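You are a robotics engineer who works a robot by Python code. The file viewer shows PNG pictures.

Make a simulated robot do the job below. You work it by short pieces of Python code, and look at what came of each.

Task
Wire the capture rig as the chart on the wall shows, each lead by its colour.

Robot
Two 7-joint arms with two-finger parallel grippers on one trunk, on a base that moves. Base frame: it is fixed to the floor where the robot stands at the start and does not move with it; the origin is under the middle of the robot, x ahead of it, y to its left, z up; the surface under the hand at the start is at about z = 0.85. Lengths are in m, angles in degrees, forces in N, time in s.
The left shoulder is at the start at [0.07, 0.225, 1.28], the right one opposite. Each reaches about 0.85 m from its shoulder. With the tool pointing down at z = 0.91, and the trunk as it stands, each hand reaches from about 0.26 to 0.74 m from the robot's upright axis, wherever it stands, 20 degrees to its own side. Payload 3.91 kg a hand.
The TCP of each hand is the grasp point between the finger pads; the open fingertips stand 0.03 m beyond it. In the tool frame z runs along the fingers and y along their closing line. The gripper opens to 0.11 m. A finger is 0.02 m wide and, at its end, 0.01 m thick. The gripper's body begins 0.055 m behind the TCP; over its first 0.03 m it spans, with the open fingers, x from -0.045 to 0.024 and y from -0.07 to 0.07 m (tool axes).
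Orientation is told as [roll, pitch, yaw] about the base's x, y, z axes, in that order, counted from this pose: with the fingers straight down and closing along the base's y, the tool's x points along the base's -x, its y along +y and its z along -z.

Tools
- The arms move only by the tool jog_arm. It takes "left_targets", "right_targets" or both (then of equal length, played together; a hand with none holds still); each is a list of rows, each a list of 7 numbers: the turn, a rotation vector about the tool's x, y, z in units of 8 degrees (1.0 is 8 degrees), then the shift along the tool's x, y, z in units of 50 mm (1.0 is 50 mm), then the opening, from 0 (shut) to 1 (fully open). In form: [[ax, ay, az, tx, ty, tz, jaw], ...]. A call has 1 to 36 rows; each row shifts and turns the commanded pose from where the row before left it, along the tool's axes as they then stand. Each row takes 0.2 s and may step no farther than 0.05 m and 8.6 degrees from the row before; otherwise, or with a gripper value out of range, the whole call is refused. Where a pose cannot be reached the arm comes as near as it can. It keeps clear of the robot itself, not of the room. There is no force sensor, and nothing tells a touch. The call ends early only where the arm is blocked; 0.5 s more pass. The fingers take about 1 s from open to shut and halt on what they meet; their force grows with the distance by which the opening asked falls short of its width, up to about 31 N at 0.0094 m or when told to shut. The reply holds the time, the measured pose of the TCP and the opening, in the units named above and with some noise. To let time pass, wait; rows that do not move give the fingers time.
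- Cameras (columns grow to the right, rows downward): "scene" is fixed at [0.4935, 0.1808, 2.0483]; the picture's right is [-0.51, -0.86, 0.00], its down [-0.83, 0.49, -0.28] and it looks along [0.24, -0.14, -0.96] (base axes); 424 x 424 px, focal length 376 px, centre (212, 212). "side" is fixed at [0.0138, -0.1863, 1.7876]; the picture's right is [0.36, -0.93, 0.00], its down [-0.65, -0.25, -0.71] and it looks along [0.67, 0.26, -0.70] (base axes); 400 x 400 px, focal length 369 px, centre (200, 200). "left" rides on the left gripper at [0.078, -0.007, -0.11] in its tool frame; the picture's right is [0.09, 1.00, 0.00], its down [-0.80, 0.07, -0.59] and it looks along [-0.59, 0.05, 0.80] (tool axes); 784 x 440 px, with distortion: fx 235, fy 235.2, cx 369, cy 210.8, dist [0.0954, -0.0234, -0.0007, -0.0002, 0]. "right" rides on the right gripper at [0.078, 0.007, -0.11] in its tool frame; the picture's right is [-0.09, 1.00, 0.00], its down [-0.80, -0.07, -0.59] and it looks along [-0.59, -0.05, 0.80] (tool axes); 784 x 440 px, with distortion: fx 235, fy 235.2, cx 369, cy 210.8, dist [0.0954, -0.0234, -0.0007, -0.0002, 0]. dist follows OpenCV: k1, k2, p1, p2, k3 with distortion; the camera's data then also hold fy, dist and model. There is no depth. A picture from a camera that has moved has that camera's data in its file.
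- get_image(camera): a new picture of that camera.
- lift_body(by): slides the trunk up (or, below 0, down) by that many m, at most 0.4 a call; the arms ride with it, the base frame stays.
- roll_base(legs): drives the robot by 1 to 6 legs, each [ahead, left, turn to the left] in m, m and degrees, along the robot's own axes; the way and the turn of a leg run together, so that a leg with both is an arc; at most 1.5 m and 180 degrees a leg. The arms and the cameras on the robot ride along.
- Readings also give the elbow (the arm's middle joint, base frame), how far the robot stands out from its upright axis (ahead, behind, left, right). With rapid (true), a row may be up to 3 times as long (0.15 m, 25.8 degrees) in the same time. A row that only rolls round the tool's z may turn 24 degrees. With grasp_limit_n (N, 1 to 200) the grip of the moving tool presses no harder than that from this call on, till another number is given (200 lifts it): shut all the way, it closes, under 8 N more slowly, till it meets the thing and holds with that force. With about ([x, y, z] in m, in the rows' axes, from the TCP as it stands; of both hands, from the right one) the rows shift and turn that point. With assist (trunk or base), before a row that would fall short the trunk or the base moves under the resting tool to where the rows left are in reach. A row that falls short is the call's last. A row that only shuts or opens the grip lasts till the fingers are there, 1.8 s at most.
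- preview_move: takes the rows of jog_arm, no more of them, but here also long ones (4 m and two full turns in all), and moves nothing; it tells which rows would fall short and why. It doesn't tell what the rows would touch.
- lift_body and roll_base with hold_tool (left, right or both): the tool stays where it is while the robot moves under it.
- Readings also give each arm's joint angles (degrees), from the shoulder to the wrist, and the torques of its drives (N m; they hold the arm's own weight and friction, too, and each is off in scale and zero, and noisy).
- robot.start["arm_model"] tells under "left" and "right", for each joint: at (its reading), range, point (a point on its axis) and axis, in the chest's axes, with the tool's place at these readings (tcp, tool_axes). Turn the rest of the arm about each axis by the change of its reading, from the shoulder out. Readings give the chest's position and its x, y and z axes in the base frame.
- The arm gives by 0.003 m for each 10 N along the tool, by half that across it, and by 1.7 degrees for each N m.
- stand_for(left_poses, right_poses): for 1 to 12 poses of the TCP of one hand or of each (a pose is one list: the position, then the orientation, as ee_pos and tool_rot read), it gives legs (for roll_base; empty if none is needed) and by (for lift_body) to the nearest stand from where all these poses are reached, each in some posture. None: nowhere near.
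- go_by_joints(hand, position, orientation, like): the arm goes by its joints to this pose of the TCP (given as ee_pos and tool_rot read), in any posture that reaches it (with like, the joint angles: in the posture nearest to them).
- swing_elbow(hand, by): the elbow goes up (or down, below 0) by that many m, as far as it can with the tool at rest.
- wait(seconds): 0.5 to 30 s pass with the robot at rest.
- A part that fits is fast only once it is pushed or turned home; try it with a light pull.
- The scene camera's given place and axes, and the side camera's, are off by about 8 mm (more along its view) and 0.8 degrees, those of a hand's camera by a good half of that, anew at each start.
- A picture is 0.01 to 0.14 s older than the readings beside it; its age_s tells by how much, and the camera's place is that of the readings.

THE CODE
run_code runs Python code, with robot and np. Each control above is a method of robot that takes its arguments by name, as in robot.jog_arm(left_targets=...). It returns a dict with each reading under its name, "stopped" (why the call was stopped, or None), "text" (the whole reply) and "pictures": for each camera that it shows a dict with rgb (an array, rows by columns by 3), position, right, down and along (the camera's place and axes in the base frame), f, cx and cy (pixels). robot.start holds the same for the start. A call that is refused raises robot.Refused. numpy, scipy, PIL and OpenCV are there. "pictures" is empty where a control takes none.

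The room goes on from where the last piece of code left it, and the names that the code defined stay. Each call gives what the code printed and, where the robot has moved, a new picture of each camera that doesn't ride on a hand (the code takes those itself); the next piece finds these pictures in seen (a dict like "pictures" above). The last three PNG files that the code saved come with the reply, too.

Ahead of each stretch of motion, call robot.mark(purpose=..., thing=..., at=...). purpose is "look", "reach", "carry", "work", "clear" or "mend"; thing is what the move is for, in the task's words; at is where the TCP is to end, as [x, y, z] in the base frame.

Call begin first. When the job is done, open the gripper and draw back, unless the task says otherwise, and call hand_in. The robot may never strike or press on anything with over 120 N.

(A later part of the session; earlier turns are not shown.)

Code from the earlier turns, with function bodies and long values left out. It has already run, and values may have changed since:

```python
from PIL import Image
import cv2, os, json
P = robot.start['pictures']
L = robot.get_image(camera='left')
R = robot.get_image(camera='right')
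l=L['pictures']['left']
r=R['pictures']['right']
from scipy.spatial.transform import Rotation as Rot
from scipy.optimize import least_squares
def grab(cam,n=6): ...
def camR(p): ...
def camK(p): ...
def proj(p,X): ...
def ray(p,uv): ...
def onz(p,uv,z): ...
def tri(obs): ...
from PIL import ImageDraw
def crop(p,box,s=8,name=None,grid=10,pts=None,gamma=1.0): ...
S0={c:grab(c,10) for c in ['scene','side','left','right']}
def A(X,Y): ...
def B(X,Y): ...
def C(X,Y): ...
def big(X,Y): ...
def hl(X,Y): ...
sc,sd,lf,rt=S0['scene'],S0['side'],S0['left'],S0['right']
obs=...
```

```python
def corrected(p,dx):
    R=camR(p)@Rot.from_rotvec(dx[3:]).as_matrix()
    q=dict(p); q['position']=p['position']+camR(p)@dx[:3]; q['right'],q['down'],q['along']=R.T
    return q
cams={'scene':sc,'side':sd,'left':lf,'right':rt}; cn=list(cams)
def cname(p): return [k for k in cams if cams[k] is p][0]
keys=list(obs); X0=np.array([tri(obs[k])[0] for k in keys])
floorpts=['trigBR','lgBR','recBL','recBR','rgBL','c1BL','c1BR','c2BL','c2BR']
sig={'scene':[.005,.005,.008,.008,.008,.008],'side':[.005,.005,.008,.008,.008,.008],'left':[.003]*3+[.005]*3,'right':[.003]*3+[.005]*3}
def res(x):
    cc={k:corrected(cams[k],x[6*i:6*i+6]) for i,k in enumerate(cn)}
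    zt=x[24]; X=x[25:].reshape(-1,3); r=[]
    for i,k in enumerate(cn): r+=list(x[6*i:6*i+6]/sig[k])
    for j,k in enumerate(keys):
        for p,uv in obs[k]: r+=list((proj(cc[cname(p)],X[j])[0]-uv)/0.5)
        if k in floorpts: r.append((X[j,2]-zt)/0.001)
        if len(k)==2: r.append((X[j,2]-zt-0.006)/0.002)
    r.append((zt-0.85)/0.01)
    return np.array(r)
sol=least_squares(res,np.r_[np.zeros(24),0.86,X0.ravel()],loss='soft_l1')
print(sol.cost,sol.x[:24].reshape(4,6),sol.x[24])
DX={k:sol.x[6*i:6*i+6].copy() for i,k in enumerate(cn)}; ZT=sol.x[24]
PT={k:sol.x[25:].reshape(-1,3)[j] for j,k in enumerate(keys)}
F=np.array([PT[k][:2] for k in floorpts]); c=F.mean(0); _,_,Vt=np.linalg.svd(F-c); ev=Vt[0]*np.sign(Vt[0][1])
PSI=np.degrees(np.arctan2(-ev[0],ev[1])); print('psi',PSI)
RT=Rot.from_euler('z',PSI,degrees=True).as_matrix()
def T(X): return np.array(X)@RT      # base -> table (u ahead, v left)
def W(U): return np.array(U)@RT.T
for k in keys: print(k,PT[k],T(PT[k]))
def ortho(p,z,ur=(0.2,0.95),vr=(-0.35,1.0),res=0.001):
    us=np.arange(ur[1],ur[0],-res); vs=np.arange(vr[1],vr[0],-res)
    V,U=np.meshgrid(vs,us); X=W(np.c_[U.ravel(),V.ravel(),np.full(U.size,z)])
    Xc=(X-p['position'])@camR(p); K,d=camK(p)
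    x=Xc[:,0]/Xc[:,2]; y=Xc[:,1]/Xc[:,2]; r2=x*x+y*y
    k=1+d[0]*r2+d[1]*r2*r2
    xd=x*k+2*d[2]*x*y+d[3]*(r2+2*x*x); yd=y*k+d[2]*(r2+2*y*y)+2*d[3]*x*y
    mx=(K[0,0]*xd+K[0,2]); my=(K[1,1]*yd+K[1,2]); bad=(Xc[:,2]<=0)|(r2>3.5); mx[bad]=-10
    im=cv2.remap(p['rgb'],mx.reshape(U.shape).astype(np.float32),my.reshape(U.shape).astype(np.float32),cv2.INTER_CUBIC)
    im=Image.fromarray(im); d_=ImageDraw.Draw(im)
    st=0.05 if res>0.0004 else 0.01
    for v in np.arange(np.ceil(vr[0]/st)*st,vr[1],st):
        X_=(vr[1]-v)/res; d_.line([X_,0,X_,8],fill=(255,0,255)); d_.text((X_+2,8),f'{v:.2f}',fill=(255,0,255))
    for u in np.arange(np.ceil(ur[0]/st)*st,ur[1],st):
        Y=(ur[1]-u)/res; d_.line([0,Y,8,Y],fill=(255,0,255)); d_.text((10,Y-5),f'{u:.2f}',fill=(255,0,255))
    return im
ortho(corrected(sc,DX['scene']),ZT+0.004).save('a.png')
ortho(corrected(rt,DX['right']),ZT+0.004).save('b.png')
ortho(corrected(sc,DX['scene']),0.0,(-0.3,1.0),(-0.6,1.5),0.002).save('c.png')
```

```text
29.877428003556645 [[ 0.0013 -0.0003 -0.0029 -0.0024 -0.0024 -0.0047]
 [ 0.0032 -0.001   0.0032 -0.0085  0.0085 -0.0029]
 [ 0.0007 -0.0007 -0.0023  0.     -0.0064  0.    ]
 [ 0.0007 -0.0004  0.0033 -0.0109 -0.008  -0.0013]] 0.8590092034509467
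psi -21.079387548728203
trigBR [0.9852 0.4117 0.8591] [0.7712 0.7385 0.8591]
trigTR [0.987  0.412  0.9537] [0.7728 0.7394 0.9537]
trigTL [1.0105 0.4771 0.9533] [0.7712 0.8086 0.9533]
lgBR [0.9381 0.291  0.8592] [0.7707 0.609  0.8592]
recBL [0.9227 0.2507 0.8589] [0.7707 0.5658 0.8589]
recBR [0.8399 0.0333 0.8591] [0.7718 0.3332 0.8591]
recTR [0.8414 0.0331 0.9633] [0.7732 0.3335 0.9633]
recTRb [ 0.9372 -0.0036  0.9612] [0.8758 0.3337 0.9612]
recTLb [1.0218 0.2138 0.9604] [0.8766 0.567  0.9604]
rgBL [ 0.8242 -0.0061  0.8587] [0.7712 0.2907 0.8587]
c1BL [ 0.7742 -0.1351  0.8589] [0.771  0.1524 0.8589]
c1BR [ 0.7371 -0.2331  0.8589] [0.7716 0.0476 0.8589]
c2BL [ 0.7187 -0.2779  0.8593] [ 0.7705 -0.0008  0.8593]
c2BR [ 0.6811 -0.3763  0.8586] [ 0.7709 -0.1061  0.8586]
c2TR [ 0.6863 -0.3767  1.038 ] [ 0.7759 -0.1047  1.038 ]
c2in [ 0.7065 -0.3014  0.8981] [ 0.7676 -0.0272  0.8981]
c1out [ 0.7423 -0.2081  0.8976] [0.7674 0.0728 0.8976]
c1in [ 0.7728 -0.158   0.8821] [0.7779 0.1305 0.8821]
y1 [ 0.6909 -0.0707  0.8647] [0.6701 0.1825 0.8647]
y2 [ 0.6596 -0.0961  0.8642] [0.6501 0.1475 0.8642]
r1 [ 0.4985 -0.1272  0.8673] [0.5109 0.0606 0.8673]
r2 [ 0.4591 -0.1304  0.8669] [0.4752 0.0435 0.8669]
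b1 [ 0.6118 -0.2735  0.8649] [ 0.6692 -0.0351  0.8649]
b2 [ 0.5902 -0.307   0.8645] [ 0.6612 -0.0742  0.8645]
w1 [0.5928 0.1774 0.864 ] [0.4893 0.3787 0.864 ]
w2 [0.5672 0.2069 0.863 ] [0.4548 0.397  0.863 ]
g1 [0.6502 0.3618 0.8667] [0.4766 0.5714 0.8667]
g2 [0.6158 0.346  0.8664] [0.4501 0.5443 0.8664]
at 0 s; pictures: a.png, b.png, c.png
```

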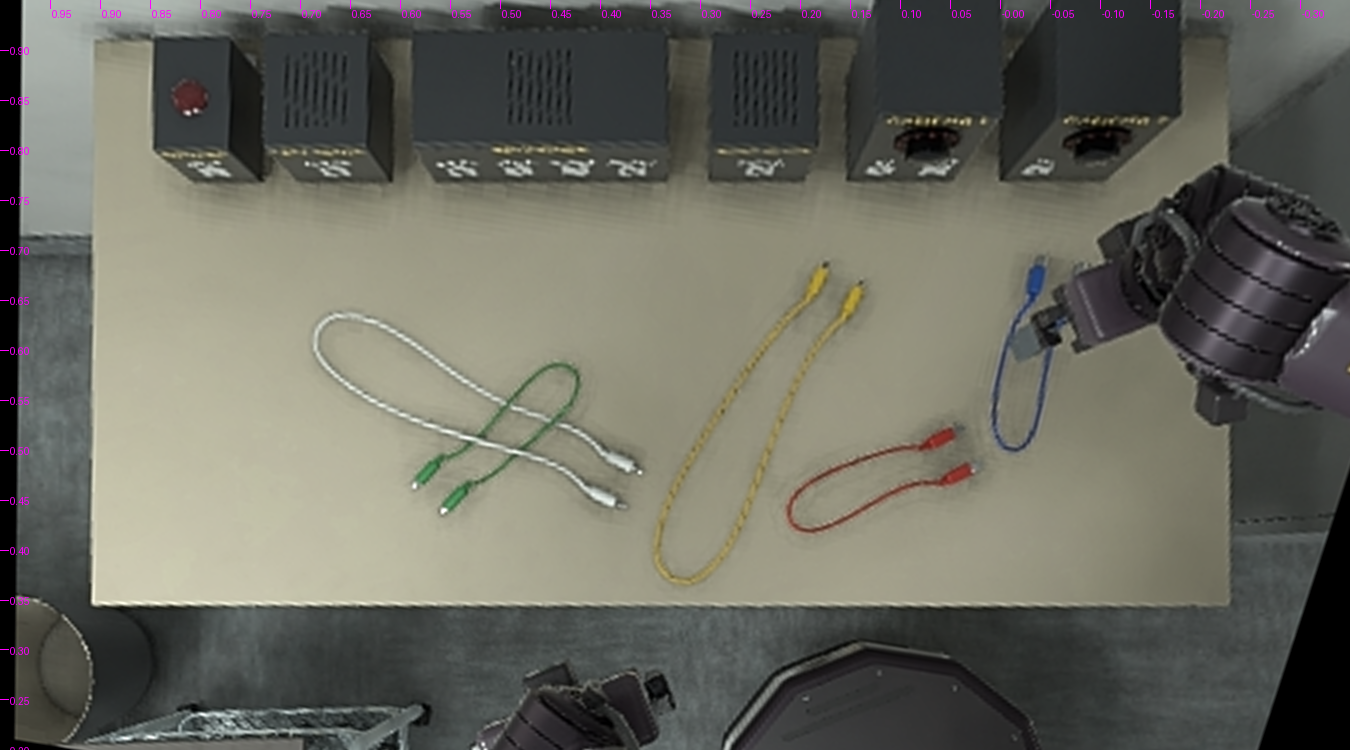

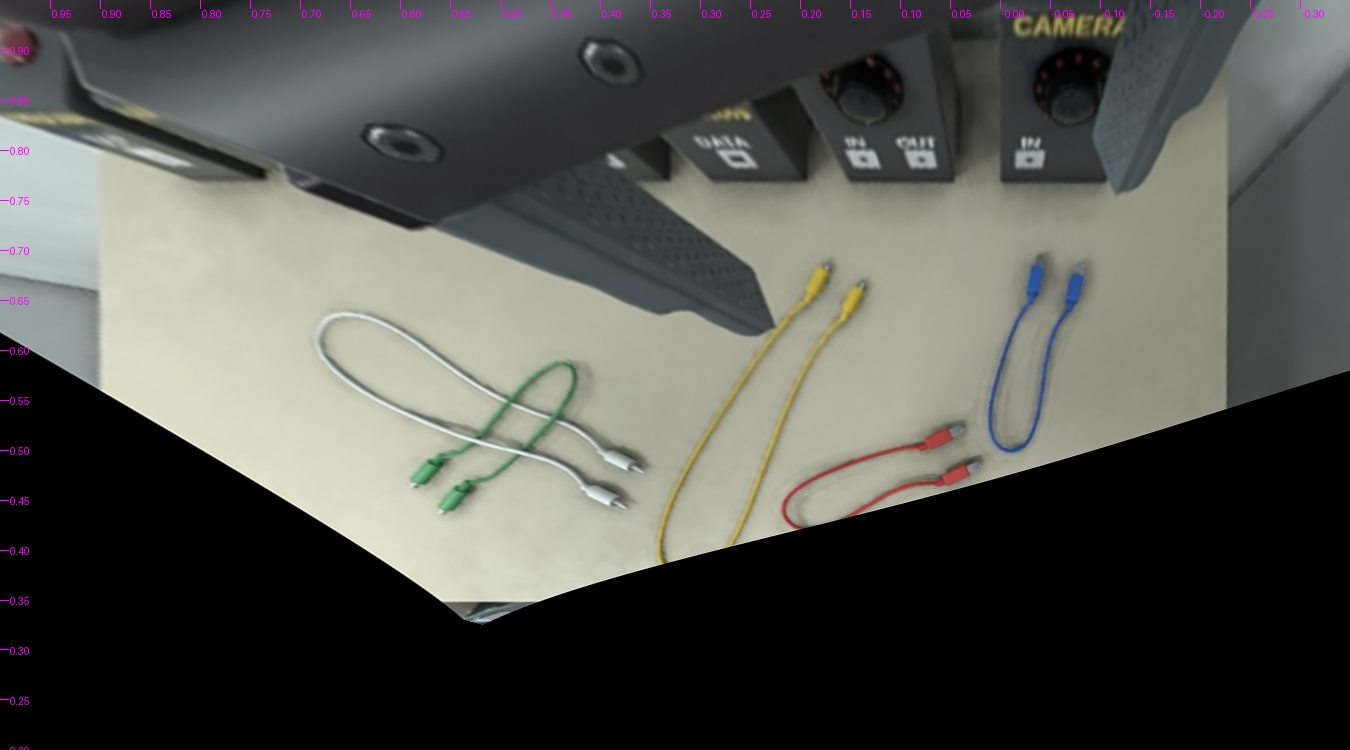

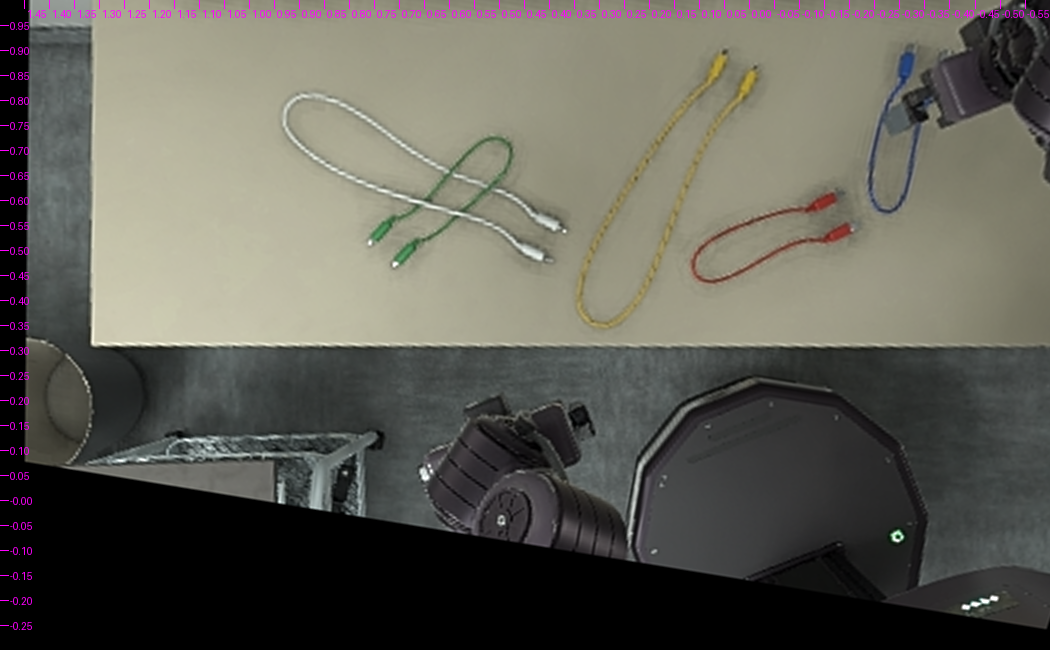

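```python
R0=np.diag([-1.,1,-1])
def rpy2R(r): return Rot.from_euler('xyz',r,degrees=True).as_matrix()@R0
def R2rpy(R): return Rot.from_matrix(R@R0).as_euler('xyz',degrees=True)
for i in range(3):
    p=robot.get_image(camera='left')['pictures']['left']; print(p['position'],p['along'],p['age_s'])
st=robot.start
for h in ['left','right']:
    Rt=rpy2R(st[h+'_tool_rot']); p=S0[h]
    print(h,(p['position']-np.array(st[h+'_ee_pos']))@Rt,(Rt.T@camR(p)).T)
def rect(p,O,ex,ey,w,h,res,gamma=1.0,tick=None):
    # picture of the plane O+a*ex+b*ey, a in w, b in h (b grows upward)
    a=np.arange(w[0],w[1],res); b=np.arange(h[1],h[0],-res); Aa,Bb=np.meshgrid(a,b)
    X=np.array(O)+Aa.reshape(-1,1)*np.array(ex)+Bb.reshape(-1,1)*np.array(ey)
    Xc=(X-p['position'])@camR(p); K,d=camK(p)
    x=Xc[:,0]/Xc[:,2]; y=Xc[:,1]/Xc[:,2]; r2=x*x+y*y; k=1+d[0]*r2+d[1]*r2*r2
    mx=K[0,0]*(x*k+2*d[2]*x*y+d[3]*(r2+2*x*x))+K[0,2]; my=K[1,1]*(y*k+d[2]*(r2+2*y*y)+2*d[3]*x*y)+K[1,2]
    mx[(Xc[:,2]<=0)|(r2>3.5)]=-10
    im=cv2.remap(p['rgb'],mx.reshape(Aa.shape).astype(np.float32),my.reshape(Aa.shape).astype(np.float32),cv2.INTER_CUBIC)
    if gamma!=1: im=(255*(im/255.)**gamma).astype(np.uint8)
    im=Image.fromarray(im); d_=ImageDraw.Draw(im); s=tick or (0.01 if res<0.0004 else 0.05)
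    for v in np.arange(np.ceil(w[0]/s)*s,w[1],s):
        X_=(v-w[0])/res; d_.line([X_,0,X_,8],fill=(255,0,255)); d_.text((X_+2,8),f'{v*1000:.0f}',fill=(255,0,255))
    for u in np.arange(np.ceil(h[0]/s)*s,h[1],s):
        Y=(h[1]-u)/res; d_.line([0,Y,8,Y],fill=(255,0,255)); d_.text((10,Y-5),f'{u*1000:.0f}',fill=(255,0,255))
    return im
def hcat(ims):
    o=Image.new('RGB',(sum(i.width for i in ims)+4*len(ims),max(i.height for i in ims)),(255,255,255)); x=0
    for i in ims: o.paste(i,(x,0)); x+=i.width+4
    return o
def vcat(ims):
    o=Image.new('RGB',(max(i.width for i in ims),sum(i.height for i in ims)+4*len(ims)),(255,255,255)); y=0
    for i in ims: o.paste(i,(0,y)); y+=i.height+4
    return o
ims=[]
for h in ['left','right']:
    Rt=rpy2R(st[h+'_tool_rot']); P_=np.array(st[h+'_ee_pos'])
    for s in [-1,1]:
        ims.append(rect(S0[h],P_+Rt[:,1]*0.055*s,Rt[:,0],Rt[:,2],(-0.035,0.035),(-0.05,0.05),0.0002,0.6))
hcat(ims).save('a.png')
crop(S0['side'],(0,110,110,250),9,'b.png',20,gamma=0.55)
eu,ev_,ez=RT[:,0],RT[:,1],np.array([0,0,1.])
vcat([rect(corrected(S0[c],DX[c]),W([0.769,0,0]),-ev_,ez,(-0.83,0.13),(0.85,1.06),0.0006,0.7) for c in ['side','scene','right','left']]).save('c.png')
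```

```text
[0.3287 0.2676 1.3029] [ 0.5905  0.0526 -0.8053] 0.087
[0.3287 0.2676 1.3029] [ 0.5905  0.0526 -0.8053] 0.087
[0.3287 0.2676 1.3029] [ 0.5905  0.0526 -0.8053] 0.087
left [ 0.0783 -0.0065 -0.1088] [[ 0.0879  0.9961 -0.0024]
 [-0.8022  0.0694 -0.593 ]
 [-0.5905  0.054   0.8052]]
right [ 0.0776  0.0077 -0.1096] [[-0.0887  0.9961  0.0009]
 [-0.8026 -0.071  -0.5923]
 [-0.5899 -0.0533  0.8057]]
at 0 s; pictures: a.png, b.png, c.png
```

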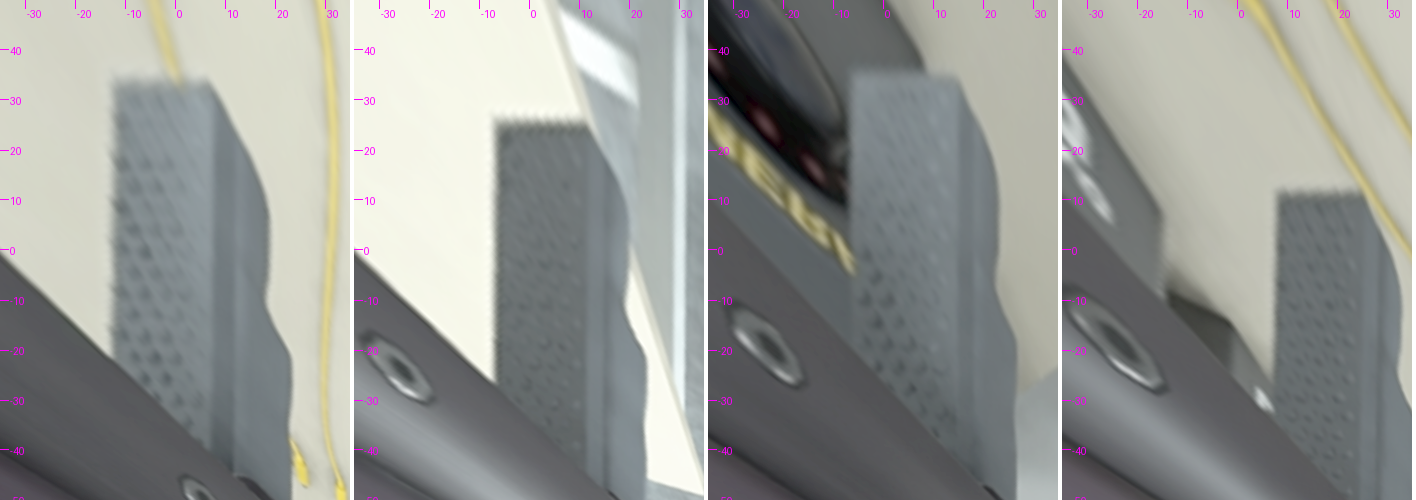

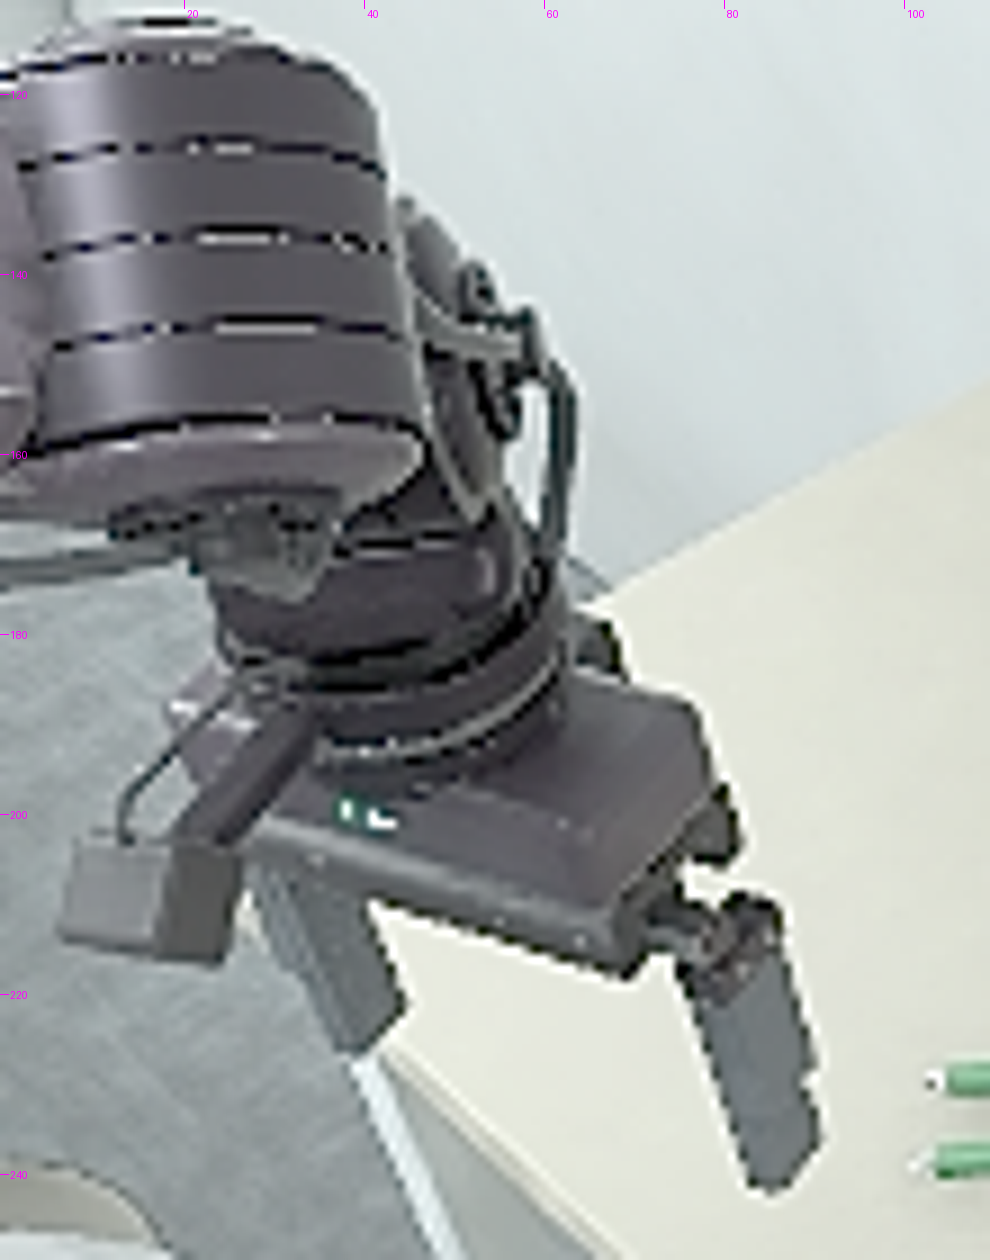

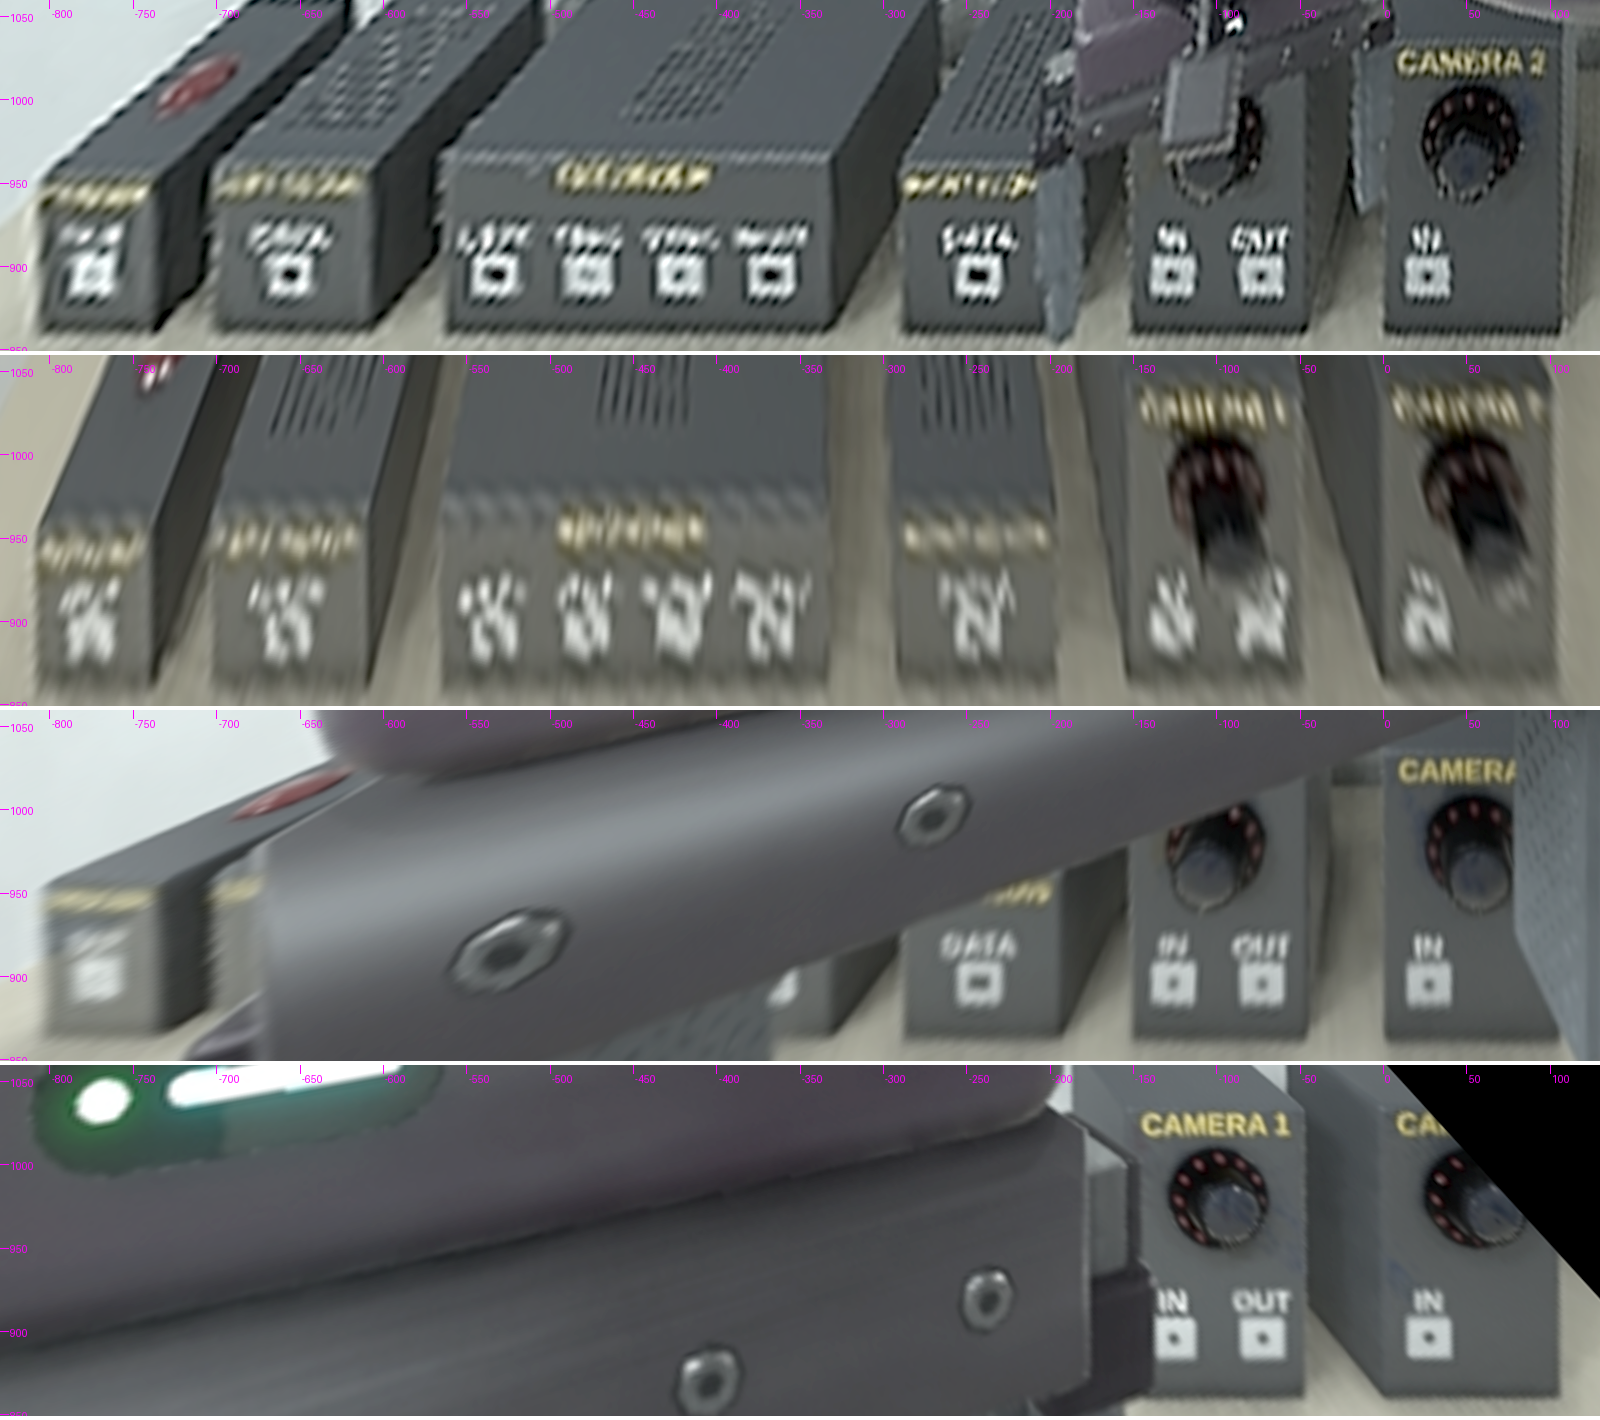

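```python
AM=robot.start['arm_model']
def rodr(a,t):
    K=np.array([[0,-a[2],a[1]],[a[2],0,-a[0]],[-a[1],a[0],0]]); return np.eye(3)+np.sin(t)*K+(1-np.cos(t))*K@K
MOD={}
for h in AM:
    m=AM[h]; ax=np.array(m['axis'],float); ax/=np.linalg.norm(ax,axis=1,keepdims=True)
    Rt=np.array(m['tool_axes'],float).T; U_,_,V_=np.linalg.svd(Rt)
    MOD[h]=dict(q0=np.array(m['at']),ax=ax,pt=np.array(m['point']),tcp=np.array(m['tcp']),R=U_@V_,lim=np.array(m['range']))
def fk(h,q):
    m=MOD[h]; R=np.eye(3); t=np.zeros(3); P=[];Ax=[]
    for i in range(7):
        P.append(R@m['pt'][i]+t); Ax.append(R@m['ax'][i])
        Ri=rodr(m['ax'][i],np.radians(q[i]-m['q0'][i])); t=t+R@(m['pt'][i]-Ri@m['pt'][i]); R=R@Ri
    p=R@m['tcp']+t; P=np.array(P); Ax=np.array(Ax)
    J=np.vstack([np.cross(Ax,p-P).T,Ax.T])
    return p,R@m['R'],J,P
def ik(h,p,R,q,it=60,center=0.0):
    q=np.array(q,float); lim=MOD[h]['lim']
    for i in range(it):
        p1,R1,J,_=fk(h,q); e=np.r_[p-p1,0.3*Rot.from_matrix(R@R1.T).as_rotvec()]
        if np.linalg.norm(e)<2e-4 and (center==0 or i>8): break
        Jw=J.copy(); Jw[3:]*=0.3
        x=(q-lim.mean(1))/((lim[:,1]-lim[:,0])/2); w=1/(1+30*np.abs(x)**12)
        Jp=(Jw*w).T@np.linalg.inv((Jw*w)@Jw.T+1e-4*np.eye(6))
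        dq=Jp@e
        if center: dq+=(np.eye(7)-np.linalg.pinv(Jw)@Jw)@(-center*x**5)
        n=np.abs(dq).max(); dq*=min(1,0.3/max(n,1e-9))
        q=np.clip(q+np.degrees(dq),lim[:,0]+0.5,lim[:,1]-0.5)
    p1,R1,J,_=fk(h,q); e=np.r_[p-p1,0.3*Rot.from_matrix(R@R1.T).as_rotvec()]
    return q,np.linalg.norm(e)
def margin(h,q): lim=MOD[h]['lim']; return np.minimum(q-lim[:,0],lim[:,1]-q).min()
TH=35.
def toolR_T(phi,th=TH):   # tool axes in table frame for a plug heading phi
    return Rot.from_euler('z',phi,degrees=True).as_matrix()@Rot.from_euler('y',-th,degrees=True).as_matrix()@R0
print(toolR_T(0))
GP=np.array([0.0055,0,0.027])
def tcpT(g,phi,th=TH): R=toolR_T(phi,th); return np.array(g)-R@GP,R
rng=np.random.default_rng(0)
def chestpose(stand,p,R):
    u,v,a,z=stand; Rz=Rot.from_euler('z',a,degrees=True).as_matrix()
    return Rz.T@(p-np.array([u,v,z])),Rz.T@R
def sols(h,stand,g,phi,n=25):
    p,R=chestpose(stand,*tcpT(g,phi)); lim=MOD[h]['lim']; out=[]
    for i in range(n):
        q,e=ik(h,p,R,MOD[h]['q0'] if i==0 else rng.uniform(lim[:,0],lim[:,1]),80,0.15)
        if e<1.5e-3 and not any(np.abs(q-o).max()<25 for o in out): out.append(q)
    return out
standA=(0.04,0.13,0,1.28); standB=(0.04,0.42,0,1.28)
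for nm,h,s,g,phi in [('y2','right',standA,(0.65,0.1475,0.865),-27),('c1in','right',standA,(0.75,0.128,0.897),0),('y1','left',standA,(0.67,0.18,0.865),-27),('sync','left',standA,(0.75,0.422,0.897),0),
   ('b1','left',standA,(0.665,-0.035,0.865),-12),('b2','right',standA,(0.66,-0.074,0.865),-12),('rg','right',standA,(0.75,0.243,0.897),0),
   ('w2','left',standB,(0.455,0.397,0.865),-113),('trigger','left',standB,(0.75,0.774,0.897),0),('g2','right',standB,(0.45,0.544,0.865),140),('g2','left',standB,(0.45,0.544,0.865),140),('c2in','right',standB,(0.75,-0.027,0.897),0),
   ('r1','left',standB,(0.51,0.06,0.865),-66),('r2','right',standB,(0.475,0.043,0.865),-66),('LEFT','right',standB,(0.75,0.534,0.897),0)]:
    print(nm,h)
    for q in sols(h,s,g,phi): print('   ',np.round(q),'m',round(margin(h,q)),'elbow',np.round(fk(h,q)[3][3],2))
```

```text
[[-0.8192  0.      0.5736]
 [ 0.      1.      0.    ]
 [-0.5736  0.     -0.8192]]
y2 right
    [ 55.  -2. -66.  54. -56. -74. 138.] m 21 elbow [ 0.32 -0.19 -0.16]
    [  86.  -16. -126.   50.  -65.  -16. -171.] m 1 elbow [ 0.35 -0.13 -0.03]
    [ 35. -18. -48.  52.  62. -69.  15.] m 5 elbow [ 0.24 -0.12 -0.22]
c1in right
    [ 76.   1. -94.  44. -49. -29. 124.] m 24 elbow [ 0.36 -0.21 -0.07]
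    [ 58.   3. -58.  49. -37. -54.  87.] m 26 elbow [ 0.33 -0.22 -0.15]
    [ 39. -16. -23.  52.  26. -60.   2.] m 7 elbow [ 0.26 -0.14 -0.21]
y1 left
    [ 55.  28. -70.  77. -43. -33.  83.] m 41 elbow [ 0.29  0.35 -0.15]
    [  85.   24. -116.   79.  -30.  -16.  115.] m 31 elbow [ 0.34  0.33 -0.03]
    [ 23.   5. -18.  79. -34. -60.  27.] m 28 elbow [ 0.2   0.24 -0.27]
    [ 17. -21.   0.  81.  13. -66. -40.] m 2 elbow [ 0.17  0.12 -0.26]
    [ 18.  -8.  -8.  81. -14. -66.  -4.] m 15 elbow [ 0.18  0.18 -0.28]
sync left
    [ 37.  23. -14.  64. -41. -53.  49.] m 43 elbow [ 0.25  0.34 -0.21]
    [ 52.  37. -49.  63. -47. -35.  80.] m 37 elbow [ 0.27  0.39 -0.14]
    [  91.  -21.  123.   65.   37.  -12. -138.] m 2 elbow [ 0.35  0.13 -0.  ]
    [ 39. -15.  28.  66.  31. -60. -56.] m 8 elbow [ 0.27  0.16 -0.21]
    [ 31.   1.  11.  69.  -4. -66.  -7.] m 24 elbow [ 0.24  0.23 -0.25]
    [ 75.  41. -93.  64. -41. -17. 106.] m 43 elbow [ 0.3   0.41 -0.06]
b1 left
    [ 37. -22. -43.  47.  17. -58.  21.] m 1 elbow [ 0.24  0.1  -0.21]
b2 right
    [ 70.  40. -93.  85. -48. -41. 134.] m 36 elbow [ 0.29 -0.4  -0.08]
    [ 52.  39. -67.  85. -48. -51. 117.] m 36 elbow [ 0.26 -0.4  -0.14]
    [ 15. -10.  -5.  86.  41. -61. -26.] m 13 elbow [ 0.16 -0.17 -0.28]
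    [ 31.  31. -38.  87. -39. -63.  87.] m 45 elbow [ 0.21 -0.37 -0.22]
    [ 14.   3. -15.  88.  25. -68.   2.] m 26 elbow [ 0.16 -0.24 -0.29]
rg right
w2 left
    [   7.  -22.  -11.   91.   41. -113. -137.] m 1 elbow [ 0.12  0.11 -0.27]
    [  97.   19. -135.   94.  -18.   25.   58.] m 12 elbow [0.35 0.31 0.02]
    [ 56.  28. -74.  85. -70.   2.  26.] m 14 elbow [ 0.3   0.35 -0.15]
trigger left
    [ 34.  16.   7.  62. -32. -59.  21.] m 39 elbow [ 0.24  0.31 -0.23]
    [ 42.  33. -23.  59. -47. -41.  58.] m 37 elbow [ 0.25  0.38 -0.18]
    [  64.  -18.   70.   59.   47.  -42. -102.] m 5 elbow [ 0.33  0.15 -0.12]
    [ 34.   2.  21.  65.  -5. -65. -16.] m 25 elbow [ 0.25  0.24 -0.24]
    [  87.   43. -116.   62.  -32.   -4.  114.] m 31 elbow [ 0.3   0.42 -0.02]
    [ 46. -12.  41.  62.  34. -58. -69.] m 11 elbow [ 0.29  0.17 -0.19]
    [ 67.  45. -78.  60. -43. -16.  93.] m 41 elbow [ 0.27  0.42 -0.08]
g2 right
    [  78.   -3. -106.   58.  -63.   33.   14.] m 20 elbow [ 0.36 -0.19 -0.06]
    [  91.   -5. -130.   67.  -31.   46.   39.] m 17 elbow [ 0.36 -0.18 -0.01]
g2 left
    [  96.   -8. -144.   69.  -73.   44.  -65.] m 3 elbow [0.36 0.17 0.02]
c2in right
    [ 72.  48. -87.  48. -40.  -2.  89.] m 44 elbow [ 0.27 -0.43 -0.06]
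    [ 47.  37. -20.  45. -48. -33.  48.] m 36 elbow [ 0.26 -0.4  -0.15]
    [  82.    1.  108.   45.   48.  -19. -136.] m 24 elbow [ 0.36 -0.25 -0.05]
    [  88.   45. -123.   52.  -26.    9.  111.] m 24 elbow [ 0.29 -0.43 -0.02]
    [ 61.  -3.  64.  48.  41. -50. -94.] m 20 elbow [ 0.33 -0.23 -0.13]
    [ 49.  -0.  44.  53.  22. -61. -63.] m 23 elbow [ 0.3  -0.24 -0.18]
    [ 39.  20.  17.  51. -33. -57.   9.] m 43 elbow [ 0.26 -0.33 -0.2 ]
r1 left
r2 right
    [ -2.  25.   2. 108. -67. -97. 134.] m 17 elbow [ 0.08 -0.35 -0.27]
    [  7. -20.  11. 105.  82. -42. -37.] m 2 elbow [ 0.12 -0.13 -0.28]
    [  99.   45. -137.  107.  -72.  -33. -139.] m 10 elbow [ 0.29 -0.43  0.02]
    [  9.  47. -44. 108.  67. -97.  45.] m 17 elbow [ 0.11 -0.44 -0.21]
    [ -6.  41. -19. 113.  13. -93.  80.] m 22 elbow [ 0.06 -0.42 -0.23]
    [ -7.  33.  -6. 112. -32. -94. 111.] m 21 elbow [ 0.06 -0.39 -0.25]
LEFT right
at 0 s; pictures: none, as the robot has not moved
```

```python
import itertools,time
QN=np.array([55,28,-70,77,-43,-33,83.])
def best(h,stand,g,phi):
    p,R=chestpose(stand,*tcpT(g,phi)); b=(-1,None)
    for s in [QN,np.array([85,24,-116,79,-30,-16,115.])]:
        q,e=ik(h,p,R,s,40,0.15)
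        if e<1.5e-3 and margin(h,q)>b[0]: b=(margin(h,q),q)
    return b
GA=[('y2','right',(0.65,0.1475,0.865),-27),('c1in','right',(0.75,0.128,0.897),0),('y1','left',(0.67,0.18,0.865),-27),('sync','left',(0.75,0.422,0.897),0),
   ('b1','left',(0.665,-0.035,0.865),-12),('b2','right',(0.66,-0.074,0.865),-12),('rg','right',(0.75,0.243,0.897),0),('r1','left',(0.51,0.06,0.865),-66),('r2','right',(0.475,0.043,0.865),-66)]
GB=[('lg','left',(0.75,0.657,0.897),0),('LEFT','right',(0.75,0.534,0.897),0),('w2','left',(0.455,0.397,0.865),-113),('trigger','left',(0.75,0.774,0.897),0),('g2','right',(0.45,0.544,0.865),140),('c2in','right',(0.75,-0.027,0.897),0),('w1','left',(0.489,0.379,0.865),-113),('TRIG','left',(0.75,0.478,0.897),0)]
t=time.time()
for G,vs in [(GA,[0.05,0.10,0.15]),(GB,[0.38,0.44])]:
    print([g[0] for g in G])
    for u,v,a,z in itertools.product([0.08,0.13],vs,[-8,0,8],[1.2,1.28]):
        ms=[int(best(h,(u,v,a,z),g,phi)[0]) for _,h,g,phi in G]
        if min(ms)>0: print((u,v,a,z),ms,min(ms))
print(time.time()-t)
```

```text
['y2', 'c1in', 'y1', 'sync', 'b1', 'b2', 'rg', 'r1', 'r2']
['lg', 'LEFT', 'w2', 'trigger', 'g2', 'c2in', 'w1', 'TRIG']
(0.08, 0.38, 0, 1.2) [35, 2, 31, 40, 19, 40, 31, 24] 2
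(0.08, 0.38, 8, 1.2) [35, 16, 31, 40, 30, 39, 31, 26] 16
(0.08, 0.38, 8, 1.28) [44, 15, 28, 42, 27, 42, 28, 33] 15
(0.08, 0.44, -8, 1.2) [31, 2, 30, 37, 17, 40, 32, 19] 2
(0.08, 0.44, 0, 1.2) [31, 14, 32, 37, 28, 40, 32, 22] 14
(0.08, 0.44, 0, 1.28) [42, 14, 30, 42, 26, 39, 30, 36] 14
(0.08, 0.44, 8, 1.2) [32, 22, 32, 37, 29, 38, 32, 24] 22
(0.08, 0.44, 8, 1.28) [41, 27, 29, 43, 26, 42, 29, 25] 25
(0.13, 0.38, 0, 1.2) [33, 8, 23, 39, 22, 39, 30, 20] 8
(0.13, 0.38, 0, 1.28) [43, 8, 29, 40, 19, 40, 29, 32] 8
(0.13, 0.38, 8, 1.2) [34, 17, 29, 39, 31, 39, 31, 22] 17
(0.13, 0.38, 8, 1.28) [44, 20, 29, 41, 28, 46, 29, 34] 20
(0.13, 0.44, -8, 1.2) [29, 8, 21, 36, 21, 40, 28, 13] 8
(0.13, 0.44, -8, 1.28) [42, 8, 30, 42, 18, 40, 30, 27] 8
(0.13, 0.44, 0, 1.2) [29, 17, 27, 37, 30, 39, 33, 16] 16
(0.13, 0.44, 0, 1.28) [41, 20, 30, 41, 27, 41, 30, 31] 20
(0.13, 0.44, 8, 1.2) [30, 14, 33, 37, 30, 38, 33, 19] 14
(0.13, 0.44, 8, 1.28) [40, 30, 30, 42, 27, 48, 30, 31] 27
13.781139850616455
at 0 s; pictures: none, as the robot has not moved
```

```python
print([g[0] for g in GA])
for u,v,a,z in itertools.product([0.08,0.14],[0.03,0.08,0.13],[-10,0,10],[1.24]):
    print((u,v,a,z),[int(best(h,(u,v,a,z),g,phi)[0]) for _,h,g,phi in GA])
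for nm,h,g,phi in GA:
    print(nm,h)
    for q in sols(h,(0.12,0.08,0,1.26),g,phi,15): print('   ',np.round(q),'m',round(margin(h,q)),'elbow',np.round(fk(h,q)[3][3],2))
```

```text
['y2', 'c1in', 'y1', 'sync', 'b1', 'b2', 'rg', 'r1', 'r2']
(0.08, 0.03, -10, 1.24) [-1, -1, 39, 39, 26, 28, -1, 21, -1]
(0.08, 0.03, 0, 1.24) [7, 14, 40, 41, 32, 20, -1, 29, -1]
(0.08, 0.03, 10, 1.24) [18, 29, 40, 42, 19, 11, 6, 35, -1]
(0.08, 0.08, -10, 1.24) [4, 7, 39, 40, 29, 26, -1, 24, -1]
(0.08, 0.08, 0, 1.24) [16, 23, 41, 42, 23, 20, 0, 31, -1]
(0.08, 0.08, 10, 1.24) [16, 25, 42, 42, 11, 17, 17, 36, -1]
(0.08, 0.13, -10, 1.24) [13, 16, 41, 41, 27, 28, -1, 29, -1]
(0.08, 0.13, 0, 1.24) [21, 30, 42, 41, 15, 26, 11, 35, -1]
(0.08, 0.13, 10, 1.24) [16, 22, 40, 40, 1, 23, 26, 37, -1]
(0.14, 0.03, -10, 1.24) [1, 6, 27, 43, 19, 22, -1, 11, -1]
(0.14, 0.03, 0, 1.24) [10, 19, 35, 40, 26, 18, -1, 18, -1]
(0.14, 0.03, 10, 1.24) [10, 23, 40, 41, 24, 15, 12, 26, -1]
(0.14, 0.08, -10, 1.24) [9, 15, 28, 39, 24, 18, -1, 14, -1]
(0.14, 0.08, 0, 1.24) [14, 25, 35, 41, 26, 11, 8, 22, -1]
(0.14, 0.08, 10, 1.24) [9, 16, 41, 42, 15, 8, 20, 29, -1]
(0.14, 0.13, -10, 1.24) [16, 22, 31, 39, 28, 23, 3, 19, -1]
(0.14, 0.13, 0, 1.24) [13, 20, 38, 40, 18, 21, 16, 27, -1]
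(0.14, 0.13, 10, 1.24) [8, 14, 42, 39, 7, 17, 25, 33, -1]
y2 right
    [ 43.  -8. -56.  67. -63. -94. 142.] m 15 elbow [ 0.27 -0.17 -0.21]
    [  92.  -22. -127.   63.  -72.  -14. -153.] m 1 elbow [ 0.34 -0.1  -0.  ]
    [ 41.  -5. -76.  71.  48. -95.  50.] m 18 elbow [ 0.26 -0.18 -0.22]
c1in right
    [ 78.   3. -94.  64. -60. -38. 143.] m 24 elbow [ 0.36 -0.22 -0.06]
    [ 30. -19. -35.  67.  50. -66. -12.] m 4 elbow [ 0.22 -0.12 -0.23]
    [ 35.  -4. -46.  73.  10. -76.  36.] m 19 elbow [ 0.25 -0.19 -0.24]
    [ 40.   1. -48.  73. -19. -75.  66.] m 24 elbow [ 0.27 -0.21 -0.22]
    [ 53.   4. -59.  67. -49. -66. 104.] m 27 elbow [ 0.31 -0.23 -0.17]
y1 left
    [  2. -12.   0. 104. -18. -74. -11.] m 11 elbow [ 0.09  0.16 -0.29]
    [  76.   45. -102.  102.  -36.  -28.  106.] m 42 elbow [ 0.28  0.42 -0.06]
    [  1. -22.   0. 104.  15. -74. -48.] m 1 elbow [ 0.09  0.11 -0.28]
    [ 15.  20. -19. 100. -55. -57.  55.] m 29 elbow [ 0.16  0.32 -0.27]
    [  5.  -2.  -2. 102. -39. -71.  16.] m 21 elbow [ 0.11  0.21 -0.3 ]
sync left
    [  93.   58. -117.   88.  -35.  -15.  117.] m 30 elbow [0.24 0.47 0.  ]
    [ 20.  -1.  23.  90. -17. -75.  -6.] m 22 elbow [ 0.18  0.22 -0.28]
    [-64. 139.  22.  90. -16.  -7. 139.] m 2 elbow [0.28 0.41 0.09]
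    [  98.  -22.  125.   87.   44.  -22. -153.] m 1 elbow [0.35 0.13 0.03]
b1 left
    [ 18. -17. -46.  77.  48. -65. -13.] m 6 elbow [ 0.17  0.12 -0.26]
    [ 24.  -6. -54.  81.  26. -72.  18.] m 17 elbow [ 0.2   0.18 -0.26]
    [ 60.   3. -80.  75. -55. -56. 122.] m 26 elbow [ 0.33  0.22 -0.15]
b2 right
    [ 71.  39. -94. 102. -62. -50. 155.] m 17 elbow [ 0.3  -0.4  -0.08]
    [ 11.  25. -32. 107.  -8. -78.  57.] m 37 elbow [ 0.14 -0.34 -0.27]
    [  5. -11. -20. 101.  65. -62. -39.] m 12 elbow [ 0.11 -0.16 -0.29]
    [ 44.  38. -61. 101. -65. -64. 134.] m 19 elbow [ 0.24 -0.4  -0.17]
    [  9.  17. -34. 105.  35. -77.  14.] m 38 elbow [ 0.13 -0.3  -0.28]
rg right
    [ 72. -21. -83.  33. -53. -45. 126.] m 2 elbow [ 0.33 -0.1  -0.08]
    [ 44. -22. -51.  47.  18. -70.  37.] m 1 elbow [ 0.27 -0.1  -0.18]
    [ 50. -17. -56.  48. -10. -71.  67.] m 6 elbow [ 0.29 -0.12 -0.17]
r1 left
    [  69.   42. -100.  117.  -37.  -24.   81.] m 27 elbow [ 0.29  0.41 -0.09]
r2 right
    [ 100.  -22. -129.   95.  -82.    7.  -92.] m 1 elbow [ 0.33 -0.1   0.04]
at 0 s; pictures: none, as the robot has not moved
```

```python
vcat([hcat([crop(S0['left'],(235,150,305,215),11,None,5,gamma=0.7),crop(S0['left'],(435,165,505,230),11,None,5,gamma=0.7)]),
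      hcat([crop(S0['right'],(235,150,305,215),11,None,5,gamma=0.7),crop(S0['right'],(450,135,520,200),11,None,5,gamma=0.7)])]).save('a.png')
r_=corrected(S0['right'],DX['right'])
def top(p,c,phi,z,L=0.035,Wd=0.02,res=0.0001,gamma=1.0):
    d=W([np.cos(np.radians(phi)),np.sin(np.radians(phi)),0]); n=np.cross(d,ez)
    return rect(p,W([c[0],c[1],z]),n,d,(-Wd,Wd),(-L,L),res,gamma,0.005)
vcat([hcat([top(r_,T(PT[k]),ph,ZT+0.006,0.035,0.018,0.0001) for k,ph in [('y1',-27),('y2',-27),('b1',-12),('b2',-12)]]),
      hcat([top(r_,T(PT[k]),ph,ZT+0.006,0.035,0.018,0.0001) for k,ph in [('r1',-66),('r2',-66),('w2',-113),('g2',140)]])]).save('b.png')
```

```text
at 0 s; pictures: a.png, b.png
```

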